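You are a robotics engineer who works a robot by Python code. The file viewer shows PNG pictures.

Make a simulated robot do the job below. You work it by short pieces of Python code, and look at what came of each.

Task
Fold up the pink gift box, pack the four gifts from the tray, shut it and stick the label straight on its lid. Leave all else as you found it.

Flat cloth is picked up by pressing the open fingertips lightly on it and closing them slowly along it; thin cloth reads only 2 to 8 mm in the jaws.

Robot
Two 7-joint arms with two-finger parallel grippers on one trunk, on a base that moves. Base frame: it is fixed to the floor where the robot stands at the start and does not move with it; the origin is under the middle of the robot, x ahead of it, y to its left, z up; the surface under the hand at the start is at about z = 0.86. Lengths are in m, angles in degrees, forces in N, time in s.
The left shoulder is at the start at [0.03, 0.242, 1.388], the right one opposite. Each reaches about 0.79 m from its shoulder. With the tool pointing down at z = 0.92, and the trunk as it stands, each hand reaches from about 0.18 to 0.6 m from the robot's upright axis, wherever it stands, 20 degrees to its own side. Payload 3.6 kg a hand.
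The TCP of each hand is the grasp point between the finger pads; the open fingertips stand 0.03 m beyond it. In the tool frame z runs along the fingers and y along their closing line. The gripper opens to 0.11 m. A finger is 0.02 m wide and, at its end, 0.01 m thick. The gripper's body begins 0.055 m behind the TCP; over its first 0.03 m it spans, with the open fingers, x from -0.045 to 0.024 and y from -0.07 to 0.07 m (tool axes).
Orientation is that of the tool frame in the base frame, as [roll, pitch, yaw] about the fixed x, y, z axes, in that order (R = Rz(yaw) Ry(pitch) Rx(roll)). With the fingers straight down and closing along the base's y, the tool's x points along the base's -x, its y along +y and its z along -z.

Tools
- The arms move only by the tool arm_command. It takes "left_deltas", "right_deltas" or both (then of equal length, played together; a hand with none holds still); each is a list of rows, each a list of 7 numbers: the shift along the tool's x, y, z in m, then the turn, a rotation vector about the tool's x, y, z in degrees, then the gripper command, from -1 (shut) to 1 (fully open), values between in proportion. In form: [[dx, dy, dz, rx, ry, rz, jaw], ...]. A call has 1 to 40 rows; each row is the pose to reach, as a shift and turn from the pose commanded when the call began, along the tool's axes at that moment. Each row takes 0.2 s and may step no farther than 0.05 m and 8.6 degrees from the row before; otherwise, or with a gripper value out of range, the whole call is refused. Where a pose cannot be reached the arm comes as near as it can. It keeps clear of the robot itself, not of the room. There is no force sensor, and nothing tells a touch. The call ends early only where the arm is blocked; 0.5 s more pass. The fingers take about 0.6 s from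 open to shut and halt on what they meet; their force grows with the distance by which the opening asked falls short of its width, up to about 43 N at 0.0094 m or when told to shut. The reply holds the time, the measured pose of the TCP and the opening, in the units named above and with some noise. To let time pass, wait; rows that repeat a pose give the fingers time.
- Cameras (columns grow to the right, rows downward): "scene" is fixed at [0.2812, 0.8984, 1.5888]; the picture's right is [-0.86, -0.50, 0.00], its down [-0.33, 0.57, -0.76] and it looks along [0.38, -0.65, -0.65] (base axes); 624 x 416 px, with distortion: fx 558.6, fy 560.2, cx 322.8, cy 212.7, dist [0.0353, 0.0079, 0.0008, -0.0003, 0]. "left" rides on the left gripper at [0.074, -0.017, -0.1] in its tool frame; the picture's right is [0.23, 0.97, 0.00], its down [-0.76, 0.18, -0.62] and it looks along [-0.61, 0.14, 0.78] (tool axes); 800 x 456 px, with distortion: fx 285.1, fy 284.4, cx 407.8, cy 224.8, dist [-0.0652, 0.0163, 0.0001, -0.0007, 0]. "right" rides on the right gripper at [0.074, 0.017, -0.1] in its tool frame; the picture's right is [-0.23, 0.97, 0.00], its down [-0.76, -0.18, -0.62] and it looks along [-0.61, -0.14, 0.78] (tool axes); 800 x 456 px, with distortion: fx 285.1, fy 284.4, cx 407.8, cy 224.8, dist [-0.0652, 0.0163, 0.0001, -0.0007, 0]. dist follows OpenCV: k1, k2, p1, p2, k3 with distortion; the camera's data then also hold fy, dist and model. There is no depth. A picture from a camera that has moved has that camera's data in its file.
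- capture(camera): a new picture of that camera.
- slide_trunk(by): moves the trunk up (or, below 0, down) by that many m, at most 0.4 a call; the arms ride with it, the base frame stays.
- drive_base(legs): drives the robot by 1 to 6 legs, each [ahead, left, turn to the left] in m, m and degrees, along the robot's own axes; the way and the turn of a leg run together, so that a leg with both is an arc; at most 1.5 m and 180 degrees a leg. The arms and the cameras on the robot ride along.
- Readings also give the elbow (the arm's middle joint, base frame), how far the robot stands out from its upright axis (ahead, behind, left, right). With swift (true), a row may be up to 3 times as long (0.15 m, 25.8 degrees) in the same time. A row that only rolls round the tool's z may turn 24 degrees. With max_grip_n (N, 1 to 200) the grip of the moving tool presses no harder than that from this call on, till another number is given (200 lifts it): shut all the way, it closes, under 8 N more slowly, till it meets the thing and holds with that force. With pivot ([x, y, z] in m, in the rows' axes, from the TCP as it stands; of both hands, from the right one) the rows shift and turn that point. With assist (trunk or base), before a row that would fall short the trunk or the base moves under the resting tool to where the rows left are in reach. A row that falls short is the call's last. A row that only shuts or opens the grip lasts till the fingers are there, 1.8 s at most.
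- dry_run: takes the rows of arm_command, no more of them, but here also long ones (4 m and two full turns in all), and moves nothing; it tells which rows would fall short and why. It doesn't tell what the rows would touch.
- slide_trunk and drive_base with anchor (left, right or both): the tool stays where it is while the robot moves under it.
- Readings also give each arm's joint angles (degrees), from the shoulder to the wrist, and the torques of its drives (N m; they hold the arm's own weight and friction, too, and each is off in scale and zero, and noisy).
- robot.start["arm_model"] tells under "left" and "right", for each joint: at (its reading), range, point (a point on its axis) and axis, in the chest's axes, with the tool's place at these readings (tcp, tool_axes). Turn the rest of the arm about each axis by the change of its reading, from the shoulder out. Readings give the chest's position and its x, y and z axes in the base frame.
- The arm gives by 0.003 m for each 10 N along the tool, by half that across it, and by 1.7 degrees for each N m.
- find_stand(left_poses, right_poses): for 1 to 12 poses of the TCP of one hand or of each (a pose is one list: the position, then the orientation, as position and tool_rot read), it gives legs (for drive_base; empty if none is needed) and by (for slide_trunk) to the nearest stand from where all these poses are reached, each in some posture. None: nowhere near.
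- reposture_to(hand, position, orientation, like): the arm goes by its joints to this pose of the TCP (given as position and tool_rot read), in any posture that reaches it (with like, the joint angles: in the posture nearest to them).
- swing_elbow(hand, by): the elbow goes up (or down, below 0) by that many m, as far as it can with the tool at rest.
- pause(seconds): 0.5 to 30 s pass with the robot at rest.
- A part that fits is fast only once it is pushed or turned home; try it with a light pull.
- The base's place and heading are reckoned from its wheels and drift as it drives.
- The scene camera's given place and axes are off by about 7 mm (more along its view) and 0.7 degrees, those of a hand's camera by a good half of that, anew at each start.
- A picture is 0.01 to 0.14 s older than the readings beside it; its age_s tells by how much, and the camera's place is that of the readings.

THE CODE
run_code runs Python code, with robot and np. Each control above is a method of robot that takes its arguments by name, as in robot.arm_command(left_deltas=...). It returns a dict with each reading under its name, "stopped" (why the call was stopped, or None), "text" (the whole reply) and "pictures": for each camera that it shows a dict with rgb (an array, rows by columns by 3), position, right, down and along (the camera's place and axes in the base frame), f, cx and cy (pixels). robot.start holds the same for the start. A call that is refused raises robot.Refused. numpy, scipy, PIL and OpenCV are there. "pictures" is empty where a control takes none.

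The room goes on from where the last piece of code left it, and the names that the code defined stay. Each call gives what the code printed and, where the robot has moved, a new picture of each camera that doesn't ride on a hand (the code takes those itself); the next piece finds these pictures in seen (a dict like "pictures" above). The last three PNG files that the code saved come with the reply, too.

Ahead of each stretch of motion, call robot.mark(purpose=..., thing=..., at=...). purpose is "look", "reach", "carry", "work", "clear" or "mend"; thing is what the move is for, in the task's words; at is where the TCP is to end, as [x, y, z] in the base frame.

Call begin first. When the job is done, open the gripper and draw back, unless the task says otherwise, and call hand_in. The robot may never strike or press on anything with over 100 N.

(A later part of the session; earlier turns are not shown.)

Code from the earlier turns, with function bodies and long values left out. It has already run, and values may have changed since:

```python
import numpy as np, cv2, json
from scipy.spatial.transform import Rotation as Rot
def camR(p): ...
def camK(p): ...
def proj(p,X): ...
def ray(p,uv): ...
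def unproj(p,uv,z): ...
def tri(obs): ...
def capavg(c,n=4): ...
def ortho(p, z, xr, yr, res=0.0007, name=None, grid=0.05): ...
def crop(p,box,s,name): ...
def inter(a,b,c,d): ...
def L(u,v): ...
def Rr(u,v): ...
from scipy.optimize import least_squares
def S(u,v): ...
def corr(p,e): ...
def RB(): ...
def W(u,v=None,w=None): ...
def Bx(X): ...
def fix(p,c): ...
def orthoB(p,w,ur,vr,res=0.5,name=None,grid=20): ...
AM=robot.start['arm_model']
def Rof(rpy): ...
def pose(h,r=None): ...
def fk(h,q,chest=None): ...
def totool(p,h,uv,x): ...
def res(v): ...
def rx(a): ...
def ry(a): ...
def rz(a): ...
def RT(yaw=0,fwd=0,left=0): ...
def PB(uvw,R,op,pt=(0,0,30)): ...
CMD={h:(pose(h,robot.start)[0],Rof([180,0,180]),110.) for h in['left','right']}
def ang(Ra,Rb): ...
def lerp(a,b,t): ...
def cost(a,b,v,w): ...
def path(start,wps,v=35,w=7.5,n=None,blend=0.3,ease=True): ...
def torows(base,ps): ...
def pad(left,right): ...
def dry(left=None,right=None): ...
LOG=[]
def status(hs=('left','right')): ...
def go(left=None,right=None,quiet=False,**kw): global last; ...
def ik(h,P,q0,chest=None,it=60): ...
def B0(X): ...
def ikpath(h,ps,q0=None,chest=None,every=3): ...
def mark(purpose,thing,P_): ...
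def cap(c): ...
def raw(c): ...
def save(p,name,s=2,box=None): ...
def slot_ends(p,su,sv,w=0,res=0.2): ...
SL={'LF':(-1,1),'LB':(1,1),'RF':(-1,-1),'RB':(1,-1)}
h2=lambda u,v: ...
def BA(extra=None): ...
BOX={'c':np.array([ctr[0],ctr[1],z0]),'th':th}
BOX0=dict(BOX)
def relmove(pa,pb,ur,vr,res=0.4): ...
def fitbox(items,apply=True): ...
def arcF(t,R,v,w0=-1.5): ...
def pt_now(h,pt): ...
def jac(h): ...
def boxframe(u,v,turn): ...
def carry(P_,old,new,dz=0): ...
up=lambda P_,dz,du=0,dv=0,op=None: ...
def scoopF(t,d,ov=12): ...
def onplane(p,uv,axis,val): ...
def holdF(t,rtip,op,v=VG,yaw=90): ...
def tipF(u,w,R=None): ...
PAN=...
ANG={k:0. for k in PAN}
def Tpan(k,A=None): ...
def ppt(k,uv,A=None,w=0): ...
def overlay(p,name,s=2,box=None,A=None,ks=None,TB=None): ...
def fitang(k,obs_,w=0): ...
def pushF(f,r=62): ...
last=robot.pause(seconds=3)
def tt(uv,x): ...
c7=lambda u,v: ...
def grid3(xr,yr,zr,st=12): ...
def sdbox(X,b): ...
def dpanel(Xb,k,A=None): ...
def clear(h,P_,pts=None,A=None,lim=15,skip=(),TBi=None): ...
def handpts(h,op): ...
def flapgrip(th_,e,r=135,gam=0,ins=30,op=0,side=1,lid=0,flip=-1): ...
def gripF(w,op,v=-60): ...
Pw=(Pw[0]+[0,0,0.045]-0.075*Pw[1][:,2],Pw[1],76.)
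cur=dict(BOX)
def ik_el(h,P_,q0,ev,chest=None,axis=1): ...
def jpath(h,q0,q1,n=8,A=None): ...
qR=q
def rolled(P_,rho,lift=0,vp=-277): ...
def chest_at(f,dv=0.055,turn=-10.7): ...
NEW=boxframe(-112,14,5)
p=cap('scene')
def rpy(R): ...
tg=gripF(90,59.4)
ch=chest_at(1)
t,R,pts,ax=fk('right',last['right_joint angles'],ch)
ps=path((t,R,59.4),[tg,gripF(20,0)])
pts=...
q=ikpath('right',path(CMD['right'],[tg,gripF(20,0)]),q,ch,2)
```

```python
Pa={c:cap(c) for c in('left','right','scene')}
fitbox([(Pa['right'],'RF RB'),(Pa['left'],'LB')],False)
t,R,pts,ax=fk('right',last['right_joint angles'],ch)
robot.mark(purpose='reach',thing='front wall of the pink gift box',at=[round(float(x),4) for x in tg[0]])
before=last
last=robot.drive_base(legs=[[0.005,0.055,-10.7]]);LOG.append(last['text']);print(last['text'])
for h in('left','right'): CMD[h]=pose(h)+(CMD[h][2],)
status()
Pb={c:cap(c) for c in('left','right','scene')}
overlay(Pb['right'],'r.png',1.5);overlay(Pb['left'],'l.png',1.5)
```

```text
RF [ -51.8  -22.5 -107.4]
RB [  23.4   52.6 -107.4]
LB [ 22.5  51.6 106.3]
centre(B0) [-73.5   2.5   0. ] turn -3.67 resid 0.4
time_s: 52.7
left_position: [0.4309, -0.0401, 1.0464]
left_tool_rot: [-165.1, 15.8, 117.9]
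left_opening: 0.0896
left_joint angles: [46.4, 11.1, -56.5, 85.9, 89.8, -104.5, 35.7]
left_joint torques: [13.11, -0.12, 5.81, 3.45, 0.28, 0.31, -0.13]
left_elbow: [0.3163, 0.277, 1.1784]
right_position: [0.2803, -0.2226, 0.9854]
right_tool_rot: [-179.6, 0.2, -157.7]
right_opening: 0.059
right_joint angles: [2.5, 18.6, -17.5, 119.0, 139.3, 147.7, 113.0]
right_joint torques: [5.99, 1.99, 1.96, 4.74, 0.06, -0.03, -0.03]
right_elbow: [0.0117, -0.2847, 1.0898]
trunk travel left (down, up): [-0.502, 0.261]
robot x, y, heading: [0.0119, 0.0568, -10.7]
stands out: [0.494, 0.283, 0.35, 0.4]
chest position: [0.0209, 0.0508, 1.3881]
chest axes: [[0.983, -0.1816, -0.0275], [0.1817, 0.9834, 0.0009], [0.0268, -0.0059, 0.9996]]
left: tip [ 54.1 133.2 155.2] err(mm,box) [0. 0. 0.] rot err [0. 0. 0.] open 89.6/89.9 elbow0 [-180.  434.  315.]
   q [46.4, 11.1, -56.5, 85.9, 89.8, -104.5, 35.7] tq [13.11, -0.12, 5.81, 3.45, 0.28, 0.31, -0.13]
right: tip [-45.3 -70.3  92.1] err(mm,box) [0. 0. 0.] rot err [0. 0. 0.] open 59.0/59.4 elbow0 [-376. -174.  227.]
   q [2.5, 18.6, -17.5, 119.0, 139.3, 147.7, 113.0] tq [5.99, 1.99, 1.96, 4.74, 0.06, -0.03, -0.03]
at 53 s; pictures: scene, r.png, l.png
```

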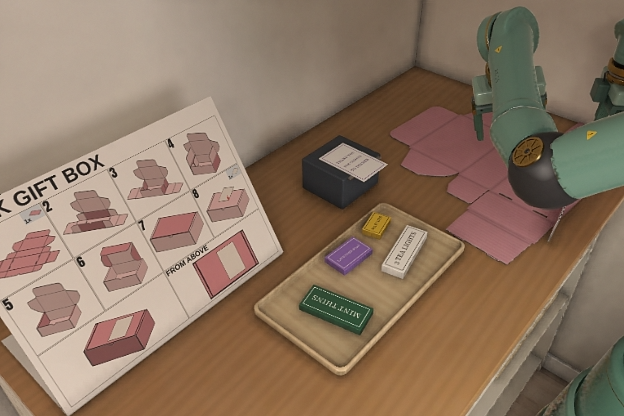

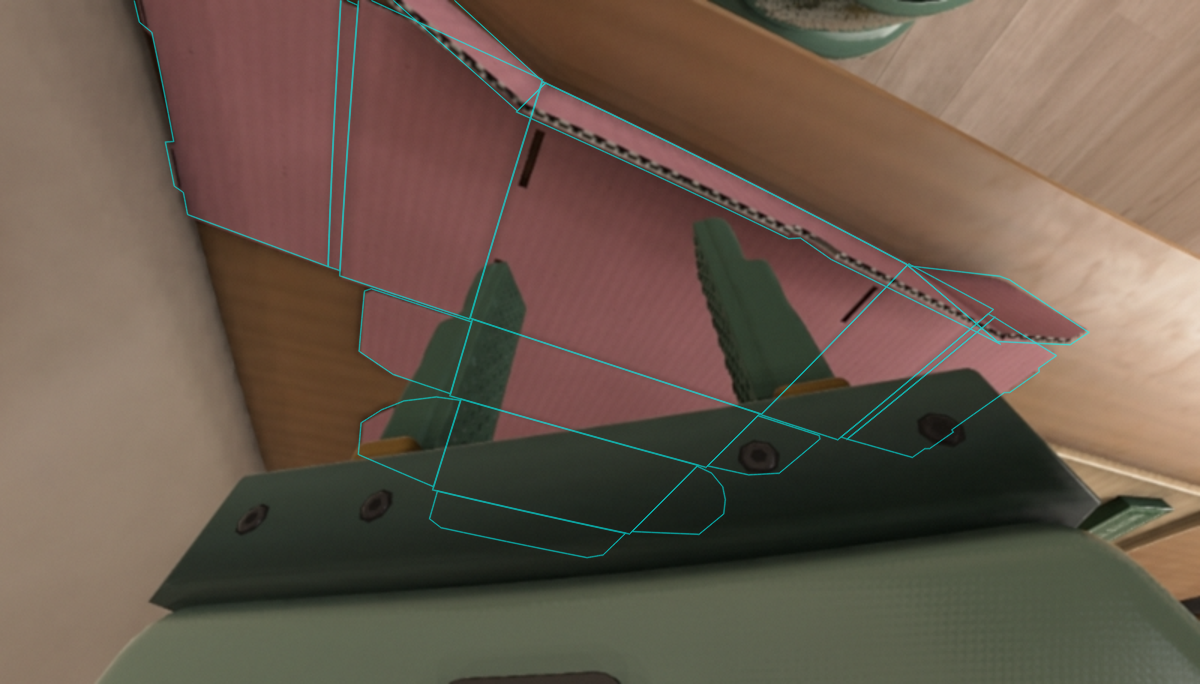

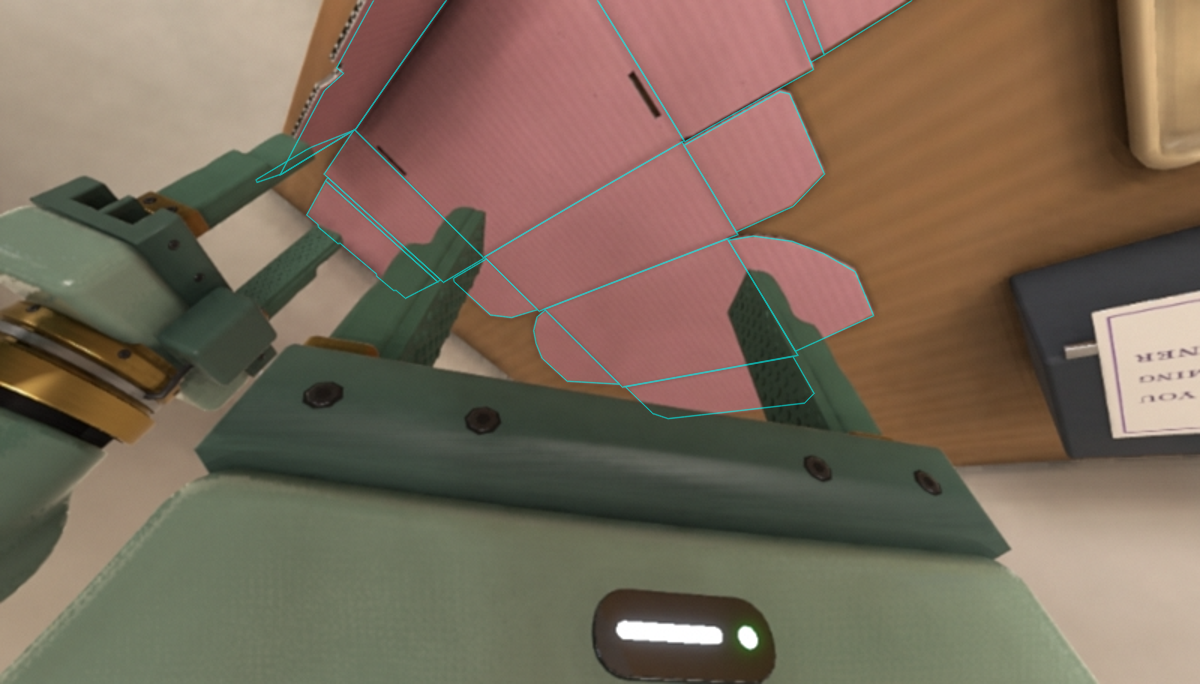

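```python
fitbox([(Pb['right'],'LB'),(Pb['left'],'LB')],False)
fitbox([(Pb['left'],'LB')],False)
for p,k in((Pb['right'],'RF'),(Pa['right'],'RF'),(Pb['right'],'LB'),(Pa['right'],'LB'),(Pb['left'],'RB'),(Pa['left'],'RB')):
    try: print(k,slot_ends(p,*SL[k],res=0.1)[1])
    except Exception as e: print(k,e)
q0=np.array(last['right_joint angles'])
for ev in(-174,-160,-150,-140,-130,-120,-100):
    q,e,pts=ik_el('right',CMD['right'],q0,ev);print(ev,q.round(0),round(e,2),B0(pts[3]).round(1))
    if ev in(-150,-130): ikpath('right',path(CMD['right'],[tg,gripF(20,0)]),q,None,2)
print(dry(None,path(CMD['right'],[tg,gripF(20,59.4)])))
```

```text
LB [ 35.5  58.6 102.5]
LB [ 22.   51.1 106.4]
centre(B0) [-69.4   0.8   0. ] turn -3.95 resid 7.5
LB [ 22.   51.1 106.4]
centre(B0) [-74.5   3.1   0. ] turn -3.95 resid 0.1
RF (np.float64(-52.0), np.float64(-22.4), np.float64(-106.3))
RF (np.float64(-51.8), np.float64(-22.5), np.float64(-107.4))
LB (np.float64(35.5), np.float64(58.6), np.float64(102.5))
LB (np.float64(40.2), np.float64(58.9), np.float64(112.0))
RB (np.float64(35.0), np.float64(58.9), np.float64(-105.3))
RB (np.float64(21.9), np.float64(51.5), np.float64(-106.4))
-174 [  2.  18. -17. 119. 139. 148. 113.] 0.0 [-377.8 -174.   225.7]
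-160 [  1.  15. -15. 119. 134. 150. 107.] 0.0 [-382.  -160.   221.4]
-150 [  1.  13. -13. 119. 131. 151. 104.] 0.0 [-384.7 -150.   218.9]
right 1 [  0.  16. -15. 120. 134. 149.  98.] 0.0 elb [-388. -161.  221.] wr [-132.  -60.  312.]
right 3 [ -1.  19. -18. 122. 139. 146.  90.] 0.0 elb [-392. -175.  225.] wr [-142.  -56.  311.]
right 5 [ -1.  21. -21. 124. 143. 143.  81.] 0.0 elb [-395. -189.  229.] wr [-152.  -53.  310.]
right 7 [ -4.  21. -22. 121. 147. 134.  74.] 0.0 elb [-409. -186.  228.] wr [-160.  -51.  287.]
right 9 [ -7.  15. -18. 113. 149. 121.  75.] 0.0 elb [-427. -157.  220.] wr [-159.  -51.  240.]
-140 [  0.  11. -12. 119. 128. 153. 100.] 0.0 [-387.  -140.   216.7]
-130 [ -0.   9. -10. 119. 124. 154.  97.] 0.0 [-389.1 -130.   214.9]
right 1 [ -1.  12. -13. 120. 128. 152.  91.] 0.0 elb [-394. -141.  216.] wr [-132.  -60.  312.]
right 3 [ -2.  15. -15. 122. 132. 149.  83.] 0.0 elb [-399. -155.  219.] wr [-142.  -56.  311.]
right 5 [ -3.  17. -18. 124. 137. 146.  75.] 0.0 elb [-403. -169.  223.] wr [-152.  -53.  310.]
right 7 [ -6.  17. -18. 121. 142. 136.  68.] 0.0 elb [-418. -165.  222.] wr [-160.  -51.  287.]
right 9 [ -9.  10. -14. 113. 145. 122.  69.] 0.0 elb [-435. -133.  216.] wr [-159.  -51.  240.]
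-120 [ -0.   7.  -9. 119. 122. 155.  94.] 0.0 [-390.9 -120.   213.5]
-100 [ -1.   4.  -6. 119. 116. 156.  88.] 0.0 [-393.8 -100.   211.7]
every row is in reach
at 53 s; pictures: scene
```

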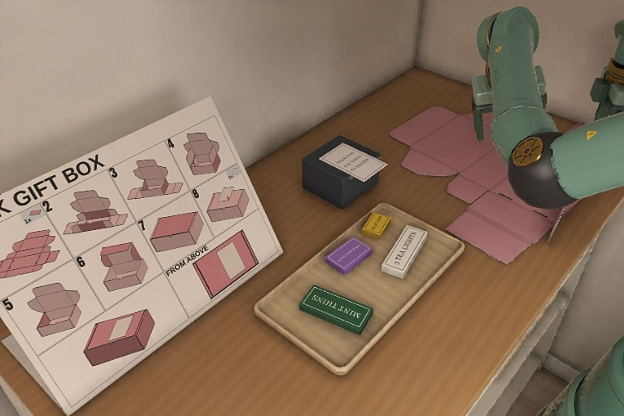

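```python
print('Pw B0',B0(Pw[0]+Pw[1]@[0,0,.03]).round(0),(rz(np.degrees(BOX0['th'])).T@Pw[1]).round(2))
print('left now',B0(CMD['left'][0]+CMD['left'][1]@[0,0,.03]).round(0),(rz(np.degrees(BOX0['th'])).T@CMD['left'][1]).round(2))
def sim(h,ps,q=None,A=None,lim=12,skip=(),every=1,TBi=None,show=True):
    q=np.array(last[h+'_joint angles'] if q is None else q,float);rg=np.array(AM[h]['range'])
    for i,P_ in enumerate(ps):
        q1,e,pts=ik(h,P_,q);dq=np.abs(q1-q).max();q=q1
        Ai=A[i] if isinstance(A,list) else A
        c=clear(h,P_,pts,Ai,lim,skip,TBi)
        mg=np.minimum(q-rg[:,0],rg[:,1]-q)
        if show and (i%every==every-1 or i==len(ps)-1 or e>1e-3): print(h[0],i,'tip',Bx(P_[0]+P_[1]@[0,0,.03]).round(0),'q',q.round(0).astype(int),f'e{e*1000:.1f} dq{dq:.0f} m{mg.min():.0f}(j{mg.argmin()+1})','el',B0(pts[3]).round(0),c)
    return q
qa,e,pts=ik_el('right',CMD['right'],q0,-140)
pr=path(CMD['right'],[up(tg,0,op=44),gripF(20,30)],blend=0.25)
pl=path(CMD['left'],[Pw])
qa2=sim('right',pr,qa);ql2=sim('left',pl)
print(dry(pl,pr))
```

```text
Pw B0 [ 84. 213. 114.] [[-1.   -0.06  0.01]
 [-0.05  0.67 -0.74]
 [ 0.04 -0.74 -0.67]]
left now [-10. 132. 155.] [[-0.6   0.8  -0.04]
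 [ 0.75  0.55 -0.37]
 [-0.27 -0.25 -0.93]]
r 0 tip [-48. -70.  92.] q [  0  12 -13 120 129 152  98] e0.0 dq2 m12(j6) el [-389. -144.  217.] {}
r 1 tip [-52. -68.  92.] q [  0  14 -14 120 131 151  94] e0.0 dq4 m13(j6) el [-391. -151.  219.] {}
r 2 tip [-56. -67.  91.] q [ -1  15 -15 121 133 149  90] e0.0 dq4 m15(j6) el [-393. -158.  220.] {}
r 3 tip [-60. -65.  91.] q [ -1  17 -17 122 135 148  86] e0.0 dq4 m16(j6) el [-396. -165.  222.] {}
r 4 tip [-65. -64.  91.] q [ -2  18 -18 123 138 146  82] e0.0 dq4 m18(j6) el [-397. -172.  224.] {}
r 5 tip [-69. -63.  90.] q [ -2  20 -19 124 140 145  78] e0.0 dq4 m19(j6) el [-399. -179.  226.] {}
r 6 tip [-73. -61.  88.] q [ -2  21 -21 124 142 142  74] e0.0 dq4 m20(j4) el [-402. -185.  228.] {}
r 7 tip [-75. -60.  68.] q [ -5  19 -20 121 145 135  71] e0.0 dq7 m19(j5) el [-414. -175.  225.] {}
r 8 tip [-74. -60.  34.] q [ -7  14 -17 116 146 126  71] e0.0 dq10 m18(j5) el [-428. -153.  219.] {}
r 9 tip [-74. -60.  20.] q [ -8  13 -16 113 147 122  72] e0.0 dq4 m17(j5) el [-432. -145.  218.] {}
l 0 tip [ 59. 138. 153.] q [  46   12  -55   85   90 -103   36] e0.0 dq1 m35(j2) el [-182.  440.  314.] {}
l 1 tip [ 68. 148. 148.] q [  45   13  -53   82   92 -101   36] e0.0 dq3 m36(j2) el [-185.  446.  312.] {}
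l 2 tip [ 78. 157. 143.] q [ 44  13 -50  79  93 -98  37] e0.0 dq3 m36(j2) el [-188.  450.  310.] {}
l 3 tip [ 88. 167. 139.] q [ 43  14 -48  76  95 -96  37] e0.0 dq3 m37(j2) el [-190.  453.  308.] {}
l 4 tip [ 97. 177. 134.] q [ 43  14 -45  73  96 -94  37] e0.0 dq3 m37(j2) el [-192.  456.  307.] {}
l 5 tip [108. 186. 130.] q [ 42  14 -43  69  98 -92  37] e0.0 dq4 m37(j2) el [-193.  458.  306.] {}
l 6 tip [118. 196. 125.] q [ 42  14 -41  66 100 -90  38] e0.0 dq4 m37(j2) el [-194.  459.  305.] {}
l 7 tip [128. 206. 121.] q [ 42  14 -39  62 101 -88  38] e0.0 dq4 m37(j2) el [-194.  459.  305.] {}
l 8 tip [139. 216. 116.] q [ 42  14 -37  57 103 -86  38] e0.0 dq4 m37(j2) el [-193.  458.  306.] {}
l 9 tip [143. 220. 114.] q [ 42  14 -36  56 104 -86  39] e0.0 dq2 m37(j2) el [-193.  457.  306.] {}
every row is in reach
at 53 s; pictures: scene
```

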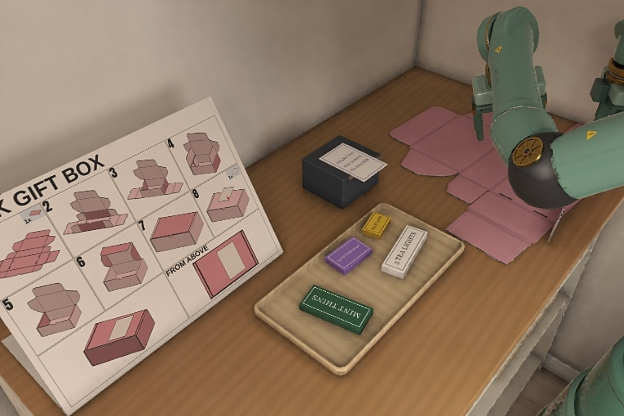

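```python
mark('reach','front wall of the pink gift box',pr[-1])
last=robot.swing_elbow(hand='right',by=-0.009);LOG.append(last['text']);status(['right'])
assert B0(last['right_elbow'])[1]>-162
go(pl,pr)
Pc={c:cap(c) for c in('left','right')}
overlay(Pc['right'],'r.png',1.5);overlay(Pc['left'],'l.png',1.5)
```

```text
right: tip [-43.4 -67.6  92.2] err(mm,box) [1.9 2.7 0.1] rot err [ 0.06 -0.08  0.1 ] open 59.0/59.4 elbow0 [-383. -155.  223.]
   q [1.5, 15.5, -15.0, 119.0, 134.1, 150.3, 107.3] tq [6.0, 1.88, 1.95, 5.11, -0.12, -0.09, 0.02]
left: tip [142.8 220.6 113. ] err(mm,box) [ 0.   0.6 -1.4] rot err [ 0.12  0.21 -0.09] open 75.8/76.0 elbow0 [-192.  455.  306.]
   q [42.6, 13.5, -36.5, 54.5, 104.3, -85.5, 38.0] tq [14.21, 3.19, 3.76, 4.21, 0.63, 0.4, -0.14]
right: tip [-74.6 -57.9  20.6] err(mm,box) [-0.7  2.   0.6] rot err [0.2  0.3  0.44] open 29.9/30.0 elbow0 [-429. -152.  220.]
   q [-7.2, 14.1, -17.2, 112.9, 148.3, 121.8, 73.1] tq [4.01, 0.48, 1.52, 5.61, -0.09, -0.04, -0.01]
at 56 s; pictures: scene, r.png, l.png
```

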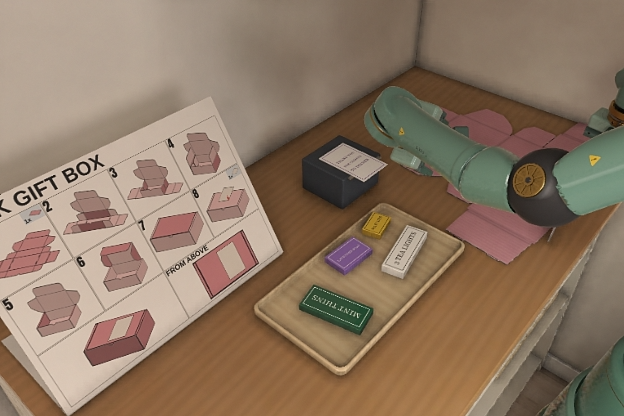

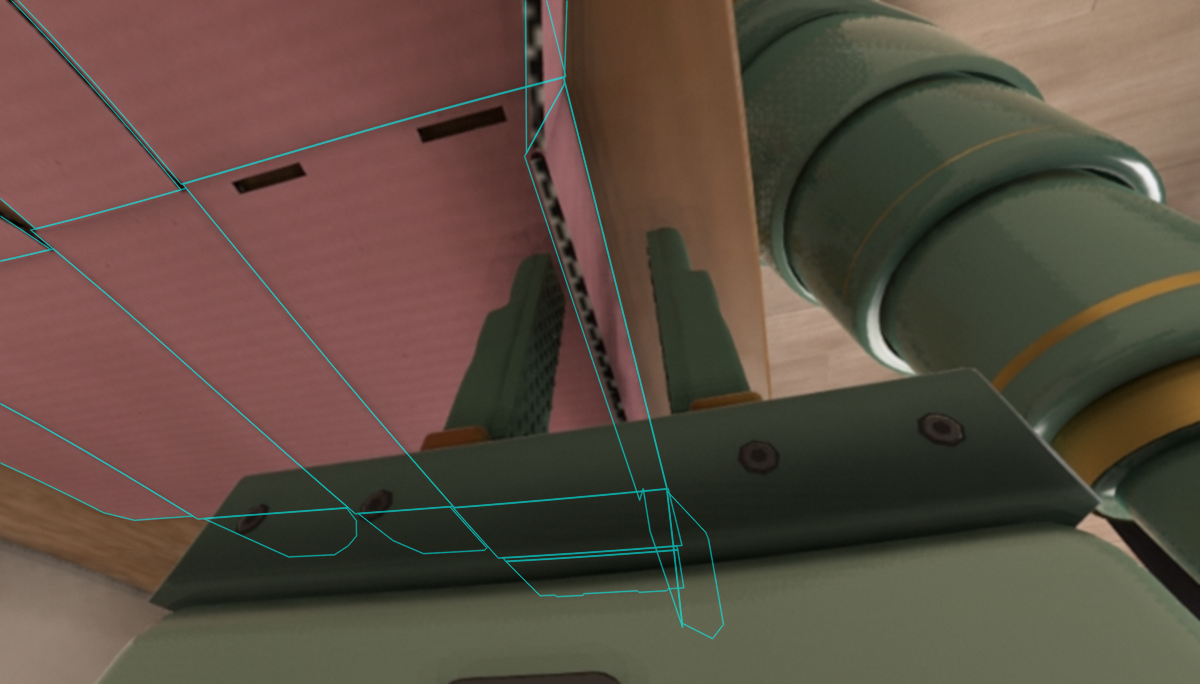

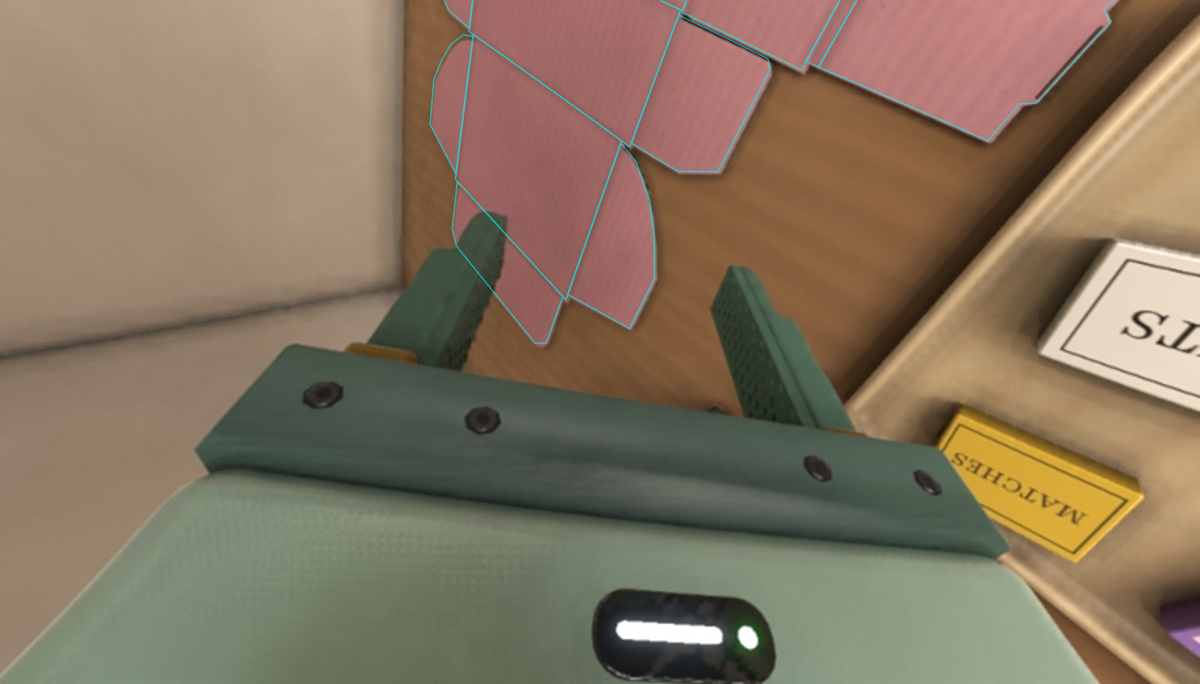

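```python
g0=gripF(20,0)
g1=rolled(g0,9,8)
g2=carry(g1,cur,NEW)
pr=[g0]+path(g0,[rolled(g0,5,5),g2],v=14,w=2.5,blend=0.4)
sim('right',pr,skip=[(a,b) for a in('f+','f-','body','cam') for b in PAN])
print(dry(None,pr))
```

```text
r 0 tip [-74. -60.  20.] q [ -8  14 -17 113 148 121  73] e0.0 dq1 m16(j5) el [-430. -150.  220.] {}
r 1 tip [-74. -61.  26.] q [ -8  15 -16 114 150 122  73] e0.0 dq1 m14(j5) el [-431. -153.  220.] {}
r 2 tip [-74. -62.  38.] q [ -8  15 -14 117 152 123  71] e0.0 dq3 m12(j5) el [-432. -159.  222.] {}
r 3 tip [-79. -63.  46.] q [ -9  16 -13 119 155 124  69] e0.0 dq2 m9(j5) el [-437. -164.  224.] {}
r 4 tip [-85. -65.  51.] q [-10  17 -12 120 156 125  67] e0.0 dq2 m8(j5) el [-443. -168.  225.] {}
r 5 tip [-92. -66.  56.] q [-12  17 -11 122 157 126  64] e0.0 dq3 m7(j5) el [-449. -171.  227.] {}
r 6 tip [-99. -68.  60.] q [-13  18  -9 124 158 126  61] e0.0 dq3 m6(j5) el [-455. -172.  228.] {}
r 7 tip [-102.  -68.   62.] q [-13  18  -9 124 159 127  60] e0.0 dq1 m5(j5) el [-458. -173.  229.] {}
every row is in reach
at 56 s; pictures: scene
```

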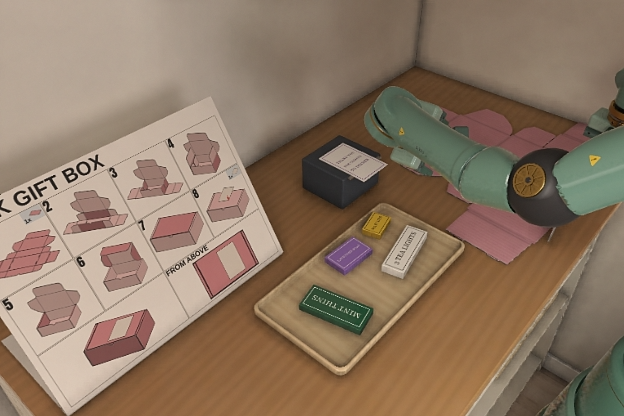

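```python
mark('work','pink gift box blank: tilt it to free the lid from the table',pr[-1])
go(None,pr)
BOX.update({'c':NEW['c'].copy(),'th':NEW['th']})
Pd={c:cap(c) for c in('left','right','scene')}
def TBroll(rho,lift,vp=-277,pitch=0,up_=-72):
    def f(X):
        X=(X-[up_,0,0])@ry(pitch).T+[up_,0,0]
        return (X-[0,vp,0])@rx(rho).T+[0,vp,lift]
    return f
overlay(Pd['right'],'r.png',1.5,TB=TBroll(9,8));overlay(Pd['left'],'l.png',1.5,TB=TBroll(9,8))
print(cur is BOX, cur, NEW)
```

```text
right: tip [-101.4  -66.6   62. ] err(mm,box) [0.6 1.7 0.3] rot err [0.1  0.02 0.19] open 2.3/0.0 elbow0 [-463. -142.  217.]
   q [-14.0, 11.4, -5.2, 124.3, 151.4, 131.0, 51.1] tq [2.68, 1.41, 1.17, 5.8, 0.25, 0.06, 0.0]
False {'c': array([ 0.34200652, -0.16607965,  0.8633    ]), 'th': np.float64(-0.25372777328570006)} {'c': array([ 0.30594974, -0.14835287,  0.8633    ]), 'th': np.float64(-0.09752080523220759)}
at 58 s; pictures: scene, r.png, l.png
```

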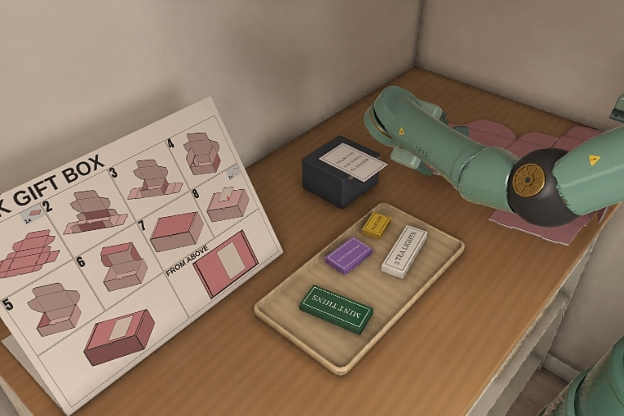

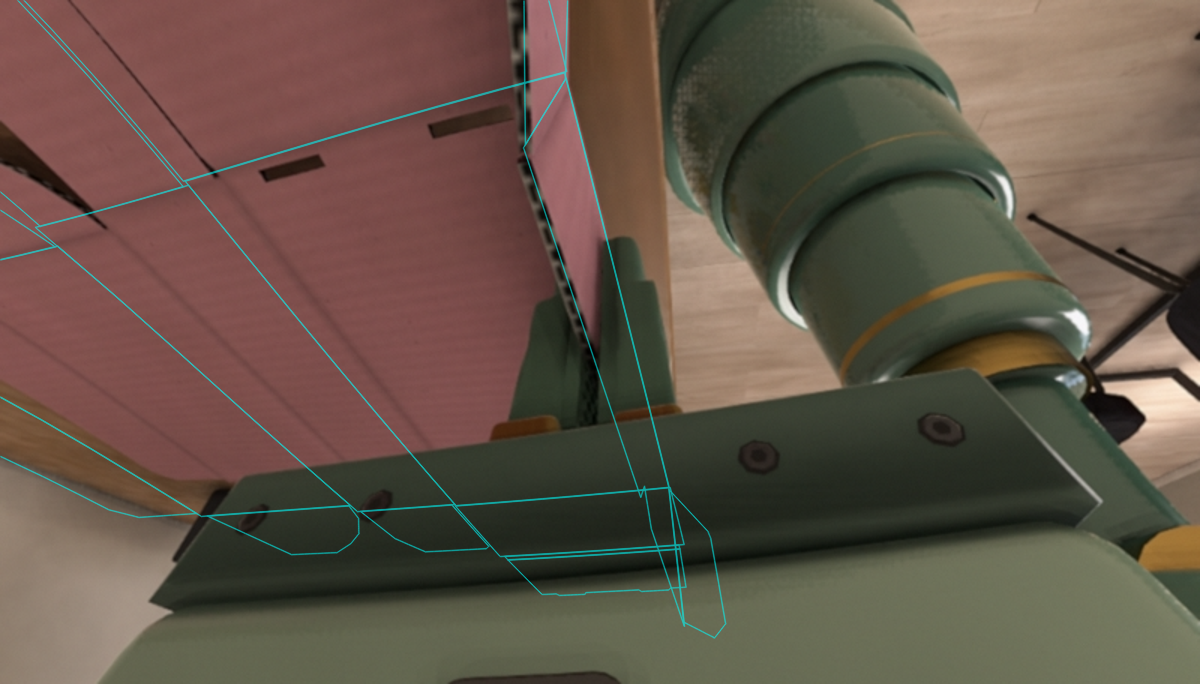

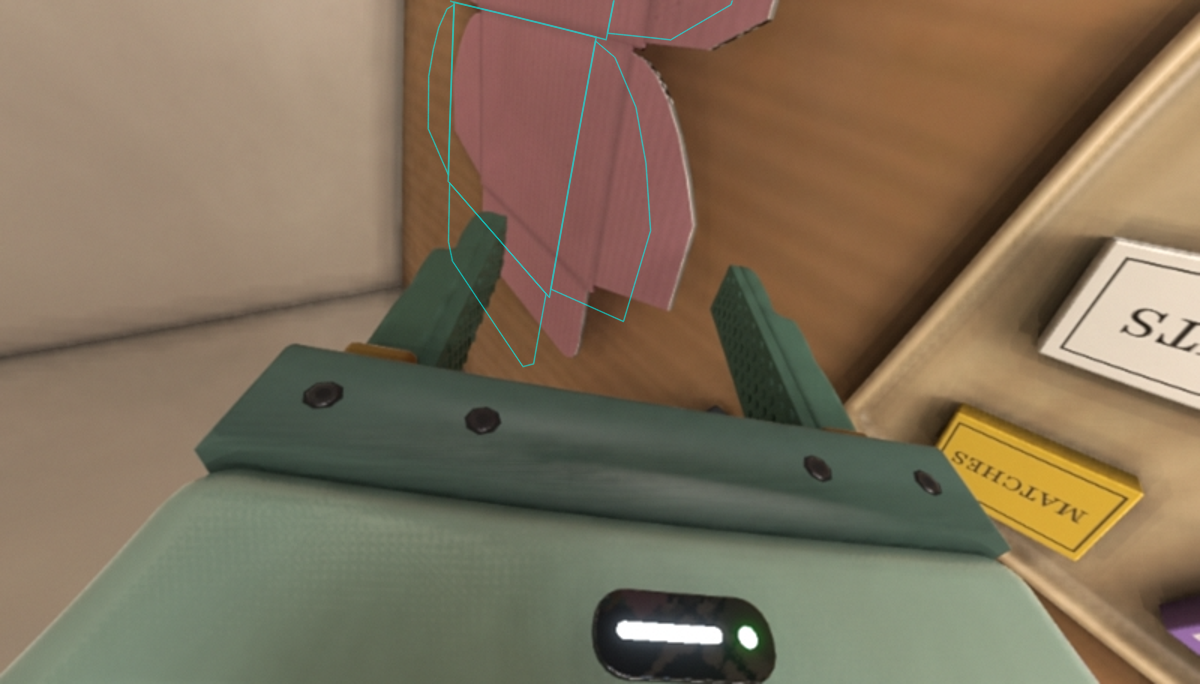

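```python
def hs(u,v,s=1.5,box=(0,0)): return ((u+0.5)/s-0.5+box[0],(v+0.5)/s-0.5+box[1])
O=[(Pd['left'],'dL',(211.6,171),hs(694,228)),(Pd['left'],'dL',(258.3,171),hs(670,309)),(Pd['left'],'dL',(281,102.5),hs(594,287)),
   (Pd['left'],'eBL',(144.3,152.6),hs(712,48)),(Pd['left'],'eBL',(131.3,176.8),hs(773,16)),(Pd['left'],'B',(149.5,102.5),hs(633,48)),
   (Pd['right'],'base',(-52,-106.6),hs(512,112)),(Pd['right'],'base',(-23,-106.6),hs(431,131)),(Pd['right'],'base',(23,-106.6),hs(323,161)),(Pd['right'],'base',(52,-106.6),hs(263,177)),
   (Pd['right'],'B',(149.5,-102.5),hs(105,227))]
def model(x):
    A=dict(ANG,B=x[1],lid=x[2]);T=TBroll(x[3],x[4],pitch=x[0]);return A,(lambda X:(T(X)-[-72,-60,0])@rz(x[7]).T+[-72+x[5],-60+x[6],0])
def res(x):
    A,T=model(x);return np.r_[np.concatenate([proj(p,W(T(ppt(k,uv,A))[0]))-px for p,k,uv,px in O]),0.3*x[1],0.3*x[2],0.5*(x[3]-9),0.2*(x[4]-8)]
s=least_squares(res,[4,0,0,9,8,0,0,0]);print(s.x.round(1),s.fun.round(1))
A1,T1=model(s.x)
for k,uv in(('dL',(211.6,171)),('dL',(258.3,171)),('dL',(207,132.5)),('dL',(207,102.5)),('tuck',(359,-83)),('tuck',(359,83)),('dR',(258,-171)),('iR',(65,-273)),('iL',(0,273))): print(k,uv,T1(ppt(k,uv,A1)).round(1))
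overlay(Pd['right'],'r.png',1.5,A=A1,TB=T1);overlay(Pd['left'],'l.png',1.5,A=A1,TB=T1)
```

```text
[ 4.6  0.2  0.3  8.4  9.3 -0.2  1.   0.1] [ 1.1 -0.3 -0.1  2.  -0.6 -2.6 -0.4  0.7 -0.7  1.1  0.5 -2.3 -0.6 -0.4
  0.4  0.2 -0.3 -0.5 -0.1 -0.3  0.7  1.6  0.1  0.1 -0.3  0.3]
dL (211.6, 171) [[210.2 170.8  53. ]]
dL (258.3, 171) [[256.8 171.4  49.7]]
dL (207, 132.5) [[205.7 132.7  47.7]]
dL (207, 102.5) [[205.7 103.   43.3]]
tuck (359, -83) [[357.6 -78.7   5.4]]
tuck (359, 83) [[357.4  85.5  29.7]]
dR (258, -171) [[ 2.570e+02 -1.669e+02 -2.000e-01]]
iR (65, -273) [[  64.6 -270.2   -1. ]]
iL (0, 273) [[ -0.9 269.1  83.9]]
at 58 s; pictures: r.png, l.png
```

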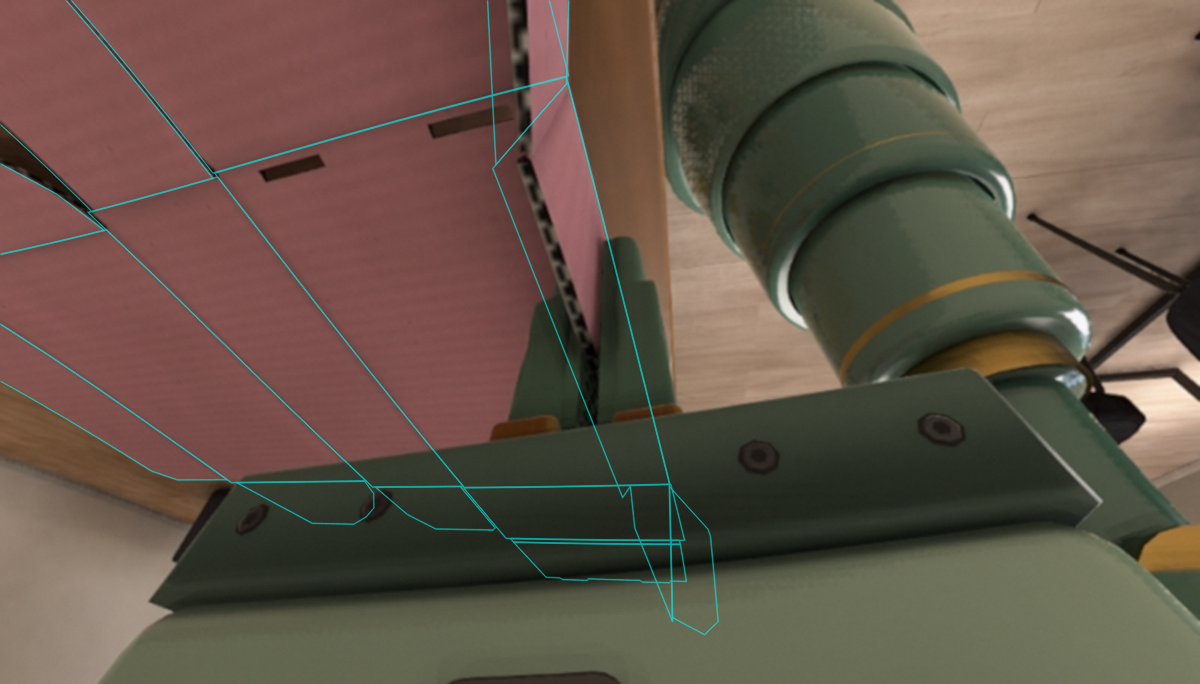

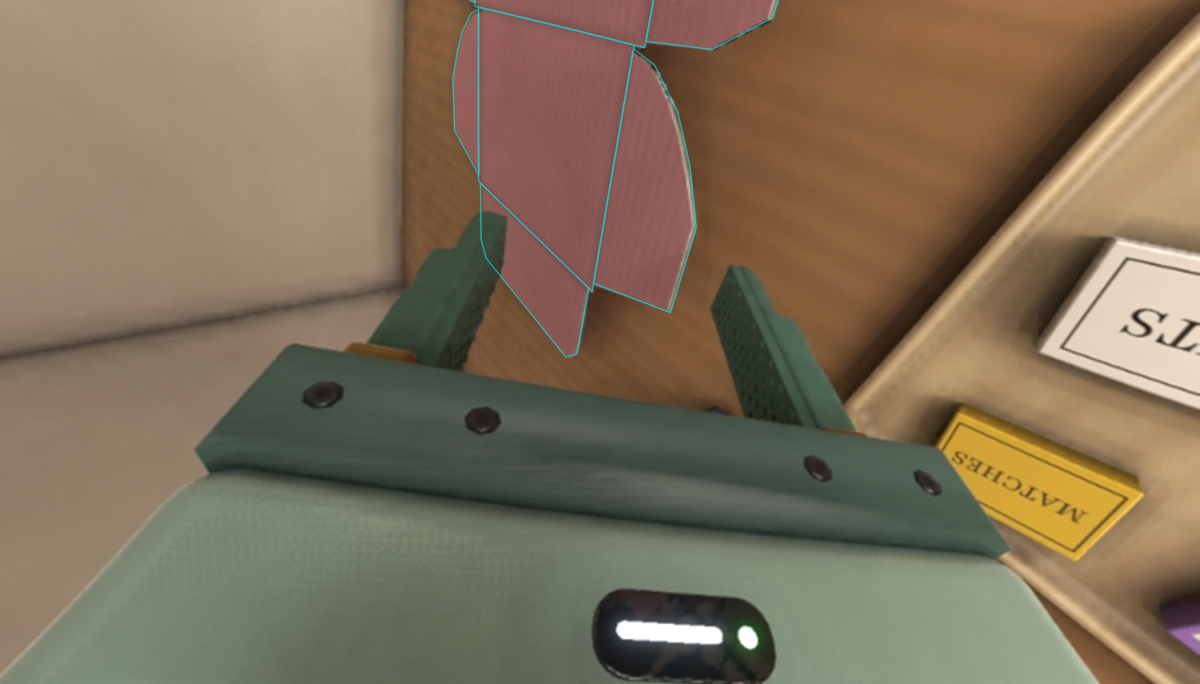

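```python
def fg_free(crease,a,op,ins=30,pitch=0,gam=0):
    d=ry(pitch)@np.array([0,np.cos(np.radians(a)),np.sin(np.radians(a))]);x=-(ry(pitch)@np.array([1.,0,0]));z=-d
    return PB(np.array(crease)+ins*d,RB()@np.c_[x,np.cross(z,x),z],op)
SK=[(a,b) for a in('f+','f-','body','cam','wrist','fore','upper') for b in PAN]
for a in(15,20,25,30,35,42):
    print(a,end=' ');sim('left',[fg_free((206,103,43),a,0,pitch=4)],skip=SK,lim=25)
for th_,es in((14,(20,30,45)),(22,(15,25,36)),(30,(10,20,28)),(45,(0,10,17)),(60,(0,8))):
    for e in es:
        P_,A=flapgrip(th_,e);print(th_,e,end=' ');sim('left',[P_],A=A,skip=SK,lim=25)
```

```text
15 l 0 tip [207. 132.  51.] q [ 47  -2 -17   6 122 -87  -6] e32.6 dq48 m4(j4) el [-182.  387.  311.] {'body:table': 4, 'body:tray': -5, 'body:gifts': 2, 'wrist:gifts': 22}
20 l 0 tip [207. 131.  53.] q [ 49  -3 -19   6 118 -84  -5] e20.5 dq49 m4(j4) el [-174.  385.  319.] {'body:table': 15, 'body:tray': 5, 'body:gifts': 13}
25 l 0 tip [207. 130.  56.] q [ 51  -3 -22   5 115 -81  -3] e9.5 dq50 m3(j4) el [-167.  382.  328.] {'body:tray': 16}
30 l 0 tip [207. 129.  58.] q [ 51  -3 -26  11 111 -78   3] e0.9 dq44 m9(j4) el [-159.  375.  339.] {}
35 l 0 tip [207. 128.  60.] q [ 45   1 -32  28 105 -77  17] e0.0 dq26 m24(j2) el [-177.  392.  316.] {}
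42 l 0 tip [207. 125.  63.] q [ 45   2 -37  37  99 -76  28] e0.0 dq18 m25(j2) el [-180.  398.  313.] {}
14 20 l 0 tip [201. 131.  42.] q [ 45  -2 -16   9 117 -78 -26] e9.1 dq65 m7(j4) el [-190.  387.  302.] {'body:table': 2, 'body:tray': -4, 'body:gifts': 7}
14 30 l 0 tip [200. 129.  46.] q [ 33   4 -27  42 103 -66  -3] e0.0 dq41 m27(j2) el [-223.  409.  273.] {'body:table': 25, 'body:tray': 18}
14 45 l 0 tip [198. 124.  53.] q [ 33   8 -39  60  81 -60  27] e0.0 dq25 m31(j2) el [-230.  429.  270.] {}
22 15 l 0 tip [195. 132.  57.] q [ 41  -1 -14  16 120 -81 -32] e4.3 dq70 m14(j4) el [-176.  383.  317.] {'body:table': 8, 'body:tray': -2, 'body:gifts': 8}
22 25 l 0 tip [193. 130.  61.] q [ 29   5 -23  48 107 -67 -12] e0.0 dq50 m28(j2) el [-243.  415.  260.] {'body:tray': 20}
22 36 l 0 tip [191. 127.  66.] q [ 26   9 -32  64  88 -57   9] e0.0 dq29 m32(j2) el [-258.  436.  253.] {}
30 10 l 0 tip [187. 132.  71.] q [ 43  -2 -11   9 126 -87 -43] e3.6 dq82 m7(j4) el [-197.  391.  296.] {'body:table': 14, 'body:tray': 2, 'body:gifts': 10, 'cam:tray': 20}
30 20 l 0 tip [184. 131.  76.] q [ 26   5 -20  51 111 -69 -22] e0.0 dq60 m28(j2) el [-257.  416.  252.] {'body:tray': 24}
30 28 l 0 tip [182. 129.  79.] q [ 22   8 -26  65  98 -59 -10] e0.0 dq48 m31(j2) el [-276.  433.  243.] {}
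45 0 l 0 tip [168. 132.  95.] q [  44   -2   -8    7  132 -101  -55] e9.6 dq93 m5(j4) el [-196.  391.  296.] {'body:tray': 16, 'body:gifts': 18, 'wrist:gifts': 24, 'cam:table': 20, 'cam:tray': 3, 'cam:gifts': 14, 'fore:gifts': 23}
45 10 l 0 tip [164. 132.  98.] q [ 24   3 -15  49 122 -80 -41] e0.0 dq79 m26(j2) el [-265.  412.  247.] {'cam:tray': 24}
45 17 l 0 tip [162. 131. 101.] q [ 18   6 -18  64 113 -68 -34] e0.0 dq73 m29(j2) el [-295.  424.  234.] {}
60 0 l 0 tip [140. 132. 116.] q [ 26   2 -13  45 131 -94 -55] e0.0 dq93 m25(j2) el [-257.  407.  252.] {'cam:tray': 9}
60 8 l 0 tip [137. 132. 119.] q [ 17   5 -15  62 122 -79 -51] e0.0 dq89 m28(j2) el [-301.  419.  232.] {'cam:tray': 23}
at 58 s; pictures: none, as the robot has not moved
```

```python
CR=np.array([205.7,103,42.3]);a=37
def fg_sn(s_,n_,op,a=37,pitch=4.6):
    d=ry(pitch)@np.array([0,np.cos(np.radians(a)),np.sin(np.radians(a))]);n=ry(pitch)@np.array([0,-np.sin(np.radians(a)),np.cos(np.radians(a))])
    x=-(ry(pitch)@np.array([1.,0,0]));z=-d
    return PB(CR+s_*d+n_*n+[4,0,0],RB()@np.c_[x,np.cross(z,x),z],op)
def TBi_of(T):
    o=T(np.zeros((1,3)))[0];M=(T(np.eye(3))-o).T
    return lambda X:(X-o)@M
w1=fg_sn(80,-14,56);w2=fg_sn(22,-15,54)
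pl=path(CMD['left'],[w1,w2],v=25,blend=0.3)
q=sim('left',pl,A=A1,TBi=TBi_of(T1),lim=14)
pl2=[fg_sn(22,-19,38),fg_sn(22,-21,24),fg_sn(24,-14,15),fg_sn(26,-6,7),fg_sn(27.5,0,0),fg_sn(27.5,0,0)]
sim('left',pl2,q,skip=SK)
print(dry(pl+pl2))
```

```text
l 0 tip [213. 179. 102.] q [ 42  12 -35  51 105 -84  35] e0.0 dq3 m35(j2) el [-192.  452.  305.] {}
l 1 tip [213. 173.  80.] q [ 42   9 -33  42 106 -82  28] e0.0 dq9 m32(j2) el [-189.  435.  306.] {}
l 2 tip [211. 156.  64.] q [ 44   5 -33  33 106 -80  22] e0.0 dq9 m28(j2) el [-180.  413.  312.] {'f+:dL': 8}
l 3 tip [210. 137.  49.] q [ 49  -1 -31  17 106 -76  12] e0.0 dq16 m15(j4) el [-162.  380.  334.] {'f+:dL': 8}
l 4 tip [210. 130.  44.] q [ 49  -2 -30  17 104 -76  11] e4.0 dq2 m15(j4) el [-154.  365.  348.] {'f+:dL': 8}
l 0 tip [210. 132.  40.] q [ 48  -2 -28  17 103 -76  11] e5.2 dq2 m15(j4) el [-155.  366.  347.] {}
l 1 tip [209. 133.  39.] q [ 48  -2 -27  17 101 -76  11] e5.8 dq2 m15(j4) el [-155.  367.  347.] {}
l 2 tip [210. 131.  46.] q [ 50  -3 -25  14 100 -76  10] e2.8 dq3 m12(j4) el [-152.  365.  352.] {}
l 3 tip [211. 127.  53.] q [ 49  -3 -26  18 100 -77  13] e0.0 dq4 m16(j4) el [-163.  375.  334.] {}
l 4 tip [211. 125.  59.] q [ 47  -2 -27  23  99 -78  17] e0.0 dq5 m21(j2) el [-169.  380.  326.] {}
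l 5 tip [211. 125.  59.] q [ 47  -2 -27  23  99 -78  17] e0.0 dq0 m21(j2) el [-169.  380.  326.] {}
left hand would fall short: row 5, 6, 7 (row 5: the arm is stretched; short by 0.007 m and 0.0 degrees; another posture of the arm reaches the last pose; with assist the robot looks for a place from which the rows are in reach)
at 58 s; pictures: scene
```

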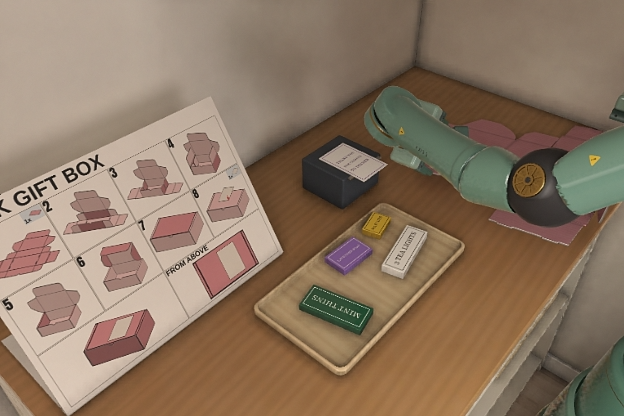

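```python
def fg_sn(s_,n_,op,a=40,pitch=3,gam=-6):
    Rp=ry(pitch)@rx(a);g=np.radians(gam)
    d=Rp@np.array([np.sin(g),np.cos(g),0]);x=-Rp@np.array([np.cos(g),-np.sin(g),0]);z=-d
    return PB(CR+Rp@np.array([4,s_,n_]),RB()@np.c_[x,np.cross(z,x),z],op)
w1=fg_sn(80,-15,58);w2=fg_sn(21,-17,56)
pl=path(CMD['left'],[w1,w2],v=20,blend=0.3)
q=sim('left',pl,A=A1,TBi=TBi_of(T1),lim=14)
pl2=[fg_sn(21,-21,38),fg_sn(21,-23,25),fg_sn(23,-15,16),fg_sn(25.5,-7,7),fg_sn(27.5,0,0),fg_sn(27.5,0,0)]
q=sim('left',pl2,q,skip=SK)
print(dry(pl+pl2))
TH=(20,30,45,60,75,90,105,120,135,150);EE=(36,27,17,8,2,-3,-9,-14,-19,-23)
for th_,e in zip(TH,EE):
    P_,A=flapgrip(th_,e,r=139,gam=-6,ins=27.5);print(th_,e,end=' ');q=sim('left',[P_],q,A=A,skip=[(a_,'dL') for a_ in('f+','f-')],lim=15)
```

```text
l 0 tip [213. 179. 105.] q [ 40  14 -36  56 102 -82  37] e0.0 dq4 m37(j2) el [-199.  459.  300.] {}
l 1 tip [212. 174.  87.] q [ 37  13 -35  57  98 -75  35] e0.0 dq6 m36(j2) el [-212.  457.  289.] {}
l 2 tip [211. 163.  72.] q [ 37  11 -35  54  96 -72  32] e0.0 dq4 m34(j2) el [-213.  445.  285.] {'f+:dL': 11}
l 3 tip [211. 149.  60.] q [ 37   8 -35  50  95 -70  29] e0.0 dq5 m31(j2) el [-209.  430.  286.] {'f+:dL': 7}
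l 4 tip [210. 136.  48.] q [ 38   5 -35  44  95 -67  25] e0.0 dq6 m28(j2) el [-204.  414.  289.] {'f+:dL': 8}
l 5 tip [210. 130.  43.] q [ 39   4 -35  42  95 -67  23] e0.0 dq3 m27(j2) el [-202.  407.  291.] {'f+:dL': 8}
l 0 tip [210. 133.  40.] q [ 39   4 -34  41  95 -67  22] e0.0 dq1 m27(j2) el [-201.  407.  291.] {}
l 1 tip [209. 134.  38.] q [ 39   4 -34  40  95 -66  22] e0.0 dq1 m27(j2) el [-201.  407.  291.] {}
l 2 tip [210. 130.  45.] q [ 39   4 -35  43  95 -67  24] e0.0 dq2 m27(j2) el [-202.  409.  290.] {}
l 3 tip [210. 127.  53.] q [ 39   5 -35  45  94 -67  27] e0.0 dq2 m28(j2) el [-203.  411.  290.] {}
l 4 tip [211. 124.  60.] q [ 39   5 -36  47  94 -67  29] e0.0 dq2 m28(j2) el [-203.  413.  290.] {}
l 5 tip [211. 124.  60.] q [ 39   5 -36  47  94 -67  29] e0.0 dq0 m28(j2) el [-203.  413.  290.] {}
every row is in reach
20 36 l 0 tip [197. 125.  62.] q [ 25   9 -33  64  87 -50   7] e0.0 dq22 m32(j2) el [-265.  435.  249.] {}
30 27 l 0 tip [187. 127.  80.] q [ 20   8 -26  65 102 -52 -17] e0.0 dq24 m31(j2) el [-286.  432.  239.] {}
45 17 l 0 tip [165. 129. 103.] q [ 17   5 -19  63 118 -63 -42] e0.0 dq25 m28(j2) el [-303.  422.  231.] {}
60 8 l 0 tip [139. 130. 122.] q [ 16   4 -15  59 129 -78 -58] e0.0 dq16 m27(j2) el [-303.  415.  231.] {}
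75 2 l 0 tip [108. 130. 134.] q [ 15   4 -14  60 134 -88 -69] e0.0 dq11 m27(j2) el [-310.  414.  228.] {'cam:tray': 8}
90 -3 l 0 tip [ 74. 130. 139.] q [ 13   4 -14  63 135 -95 -79] e0.0 dq10 m27(j2) el [-321.  415.  225.] {'cam:tray': 4}
105 -9 l 0 tip [ 41. 130. 136.] q [  12    4  -15   67  134 -102  -88] e0.0 dq9 m27(j2) el [-328.  418.  223.] {'cam:tray': 9}
120 -14 l 0 tip [  9. 129. 124.] q [   9    5  -15   72  128 -105  -98] e0.0 dq10 m28(j2) el [-345.  419.  219.] {'cam:tray': 12}
135 -19 l 0 tip [-19. 128. 105.] q [   5    4  -15   79  120 -106 -108] e0.0 dq10 m27(j2) el [-366.  418.  215.] {}
150 -23 l 0 tip [-43. 127.  80.] q [  -1    3  -14   85  109 -104 -121] e0.0 dq13 m26(j2) el [-394.  410.  212.] {}
at 58 s; pictures: scene
```

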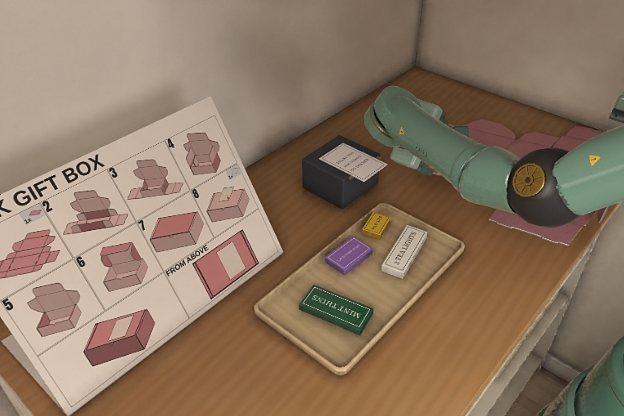

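```python
f_=lambda s_,n_,op: fg_sn(s_,n_,op,a=42,pitch=2,gam=-2)
w1=f_(80,-16,60);w2=f_(20,-18,58)
pl=path(CMD['left'],[w1,w2],v=20,blend=0.3)
q=sim('left',pl,A=A1,TBi=TBi_of(T1),lim=14)
pl2=[f_(20,-22,40),f_(20,-24.5,26),f_(22.5,-16,16),f_(25.5,-7,7),f_(27.5,0,0),f_(27.5,0,0)]
q=sim('left',pl2,q,skip=SK)
d=dry(pl+pl2);print(d)
if d.startswith('every'):
    mark('reach','left dust flap of the gift box lid',pl[-1])
    go(pl)
    Pe={c:cap(c) for c in('left',)}
    overlay(Pe['left'],'l.png',1.5,A=A1,TB=T1)
```

```text
l 0 tip [212. 178. 105.] q [ 41  13 -36  55 102 -83  37] e0.0 dq3 m36(j2) el [-196.  457.  303.] {}
l 1 tip [211. 173.  87.] q [ 40  12 -36  54 100 -78  35] e0.0 dq4 m35(j2) el [-201.  451.  296.] {}
l 2 tip [211. 162.  73.] q [ 40  10 -36  50  98 -76  32] e0.0 dq4 m33(j2) el [-200.  438.  295.] {'f+:dL': 11}
l 3 tip [210. 148.  60.] q [ 41   7 -36  45  97 -74  29] e0.0 dq5 m30(j2) el [-196.  422.  298.] {'f+:dL': 7}
l 4 tip [210. 135.  47.] q [ 42   4 -36  38  96 -71  24] e0.0 dq7 m27(j2) el [-189.  404.  303.] {'f+:dL': 8}
l 5 tip [210. 130.  42.] q [ 43   2 -36  35  96 -70  22] e0.0 dq3 m25(j2) el [-186.  396.  306.] {'f+:dL': 8}
l 0 tip [210. 133.  39.] q [ 43   2 -35  34  97 -70  21] e0.0 dq1 m25(j2) el [-186.  396.  306.] {}
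l 1 tip [210. 134.  37.] q [ 43   2 -35  33  97 -70  20] e0.0 dq1 m25(j2) el [-185.  396.  307.] {}
l 2 tip [210. 130.  45.] q [ 43   3 -36  37  96 -71  23] e0.0 dq3 m26(j2) el [-188.  399.  304.] {}
l 3 tip [210. 127.  54.] q [ 42   3 -37  40  96 -71  26] e0.0 dq3 m26(j2) el [-189.  402.  303.] {}
l 4 tip [210. 123.  61.] q [ 42   4 -37  42  95 -72  28] e0.0 dq2 m27(j2) el [-190.  404.  302.] {}
l 5 tip [210. 123.  61.] q [ 42   4 -37  42  95 -72  28] e0.0 dq0 m27(j2) el [-190.  404.  302.] {}
every row is in reach
left: tip [209.5 131.1  40.3] err(mm,box) [-0.   1.1 -1.8] rot err [ 0.36  0.15 -0.2 ] open 58.5/58.0 elbow0 [-188.  397.  308.]
   q [43.1, 2.0, -35.5, 34.4, 96.3, -70.6, 21.7] tq [13.74, -0.49, 3.19, 4.2, 0.59, 0.25, -0.12]
at 60 s; pictures: scene, l.png
```

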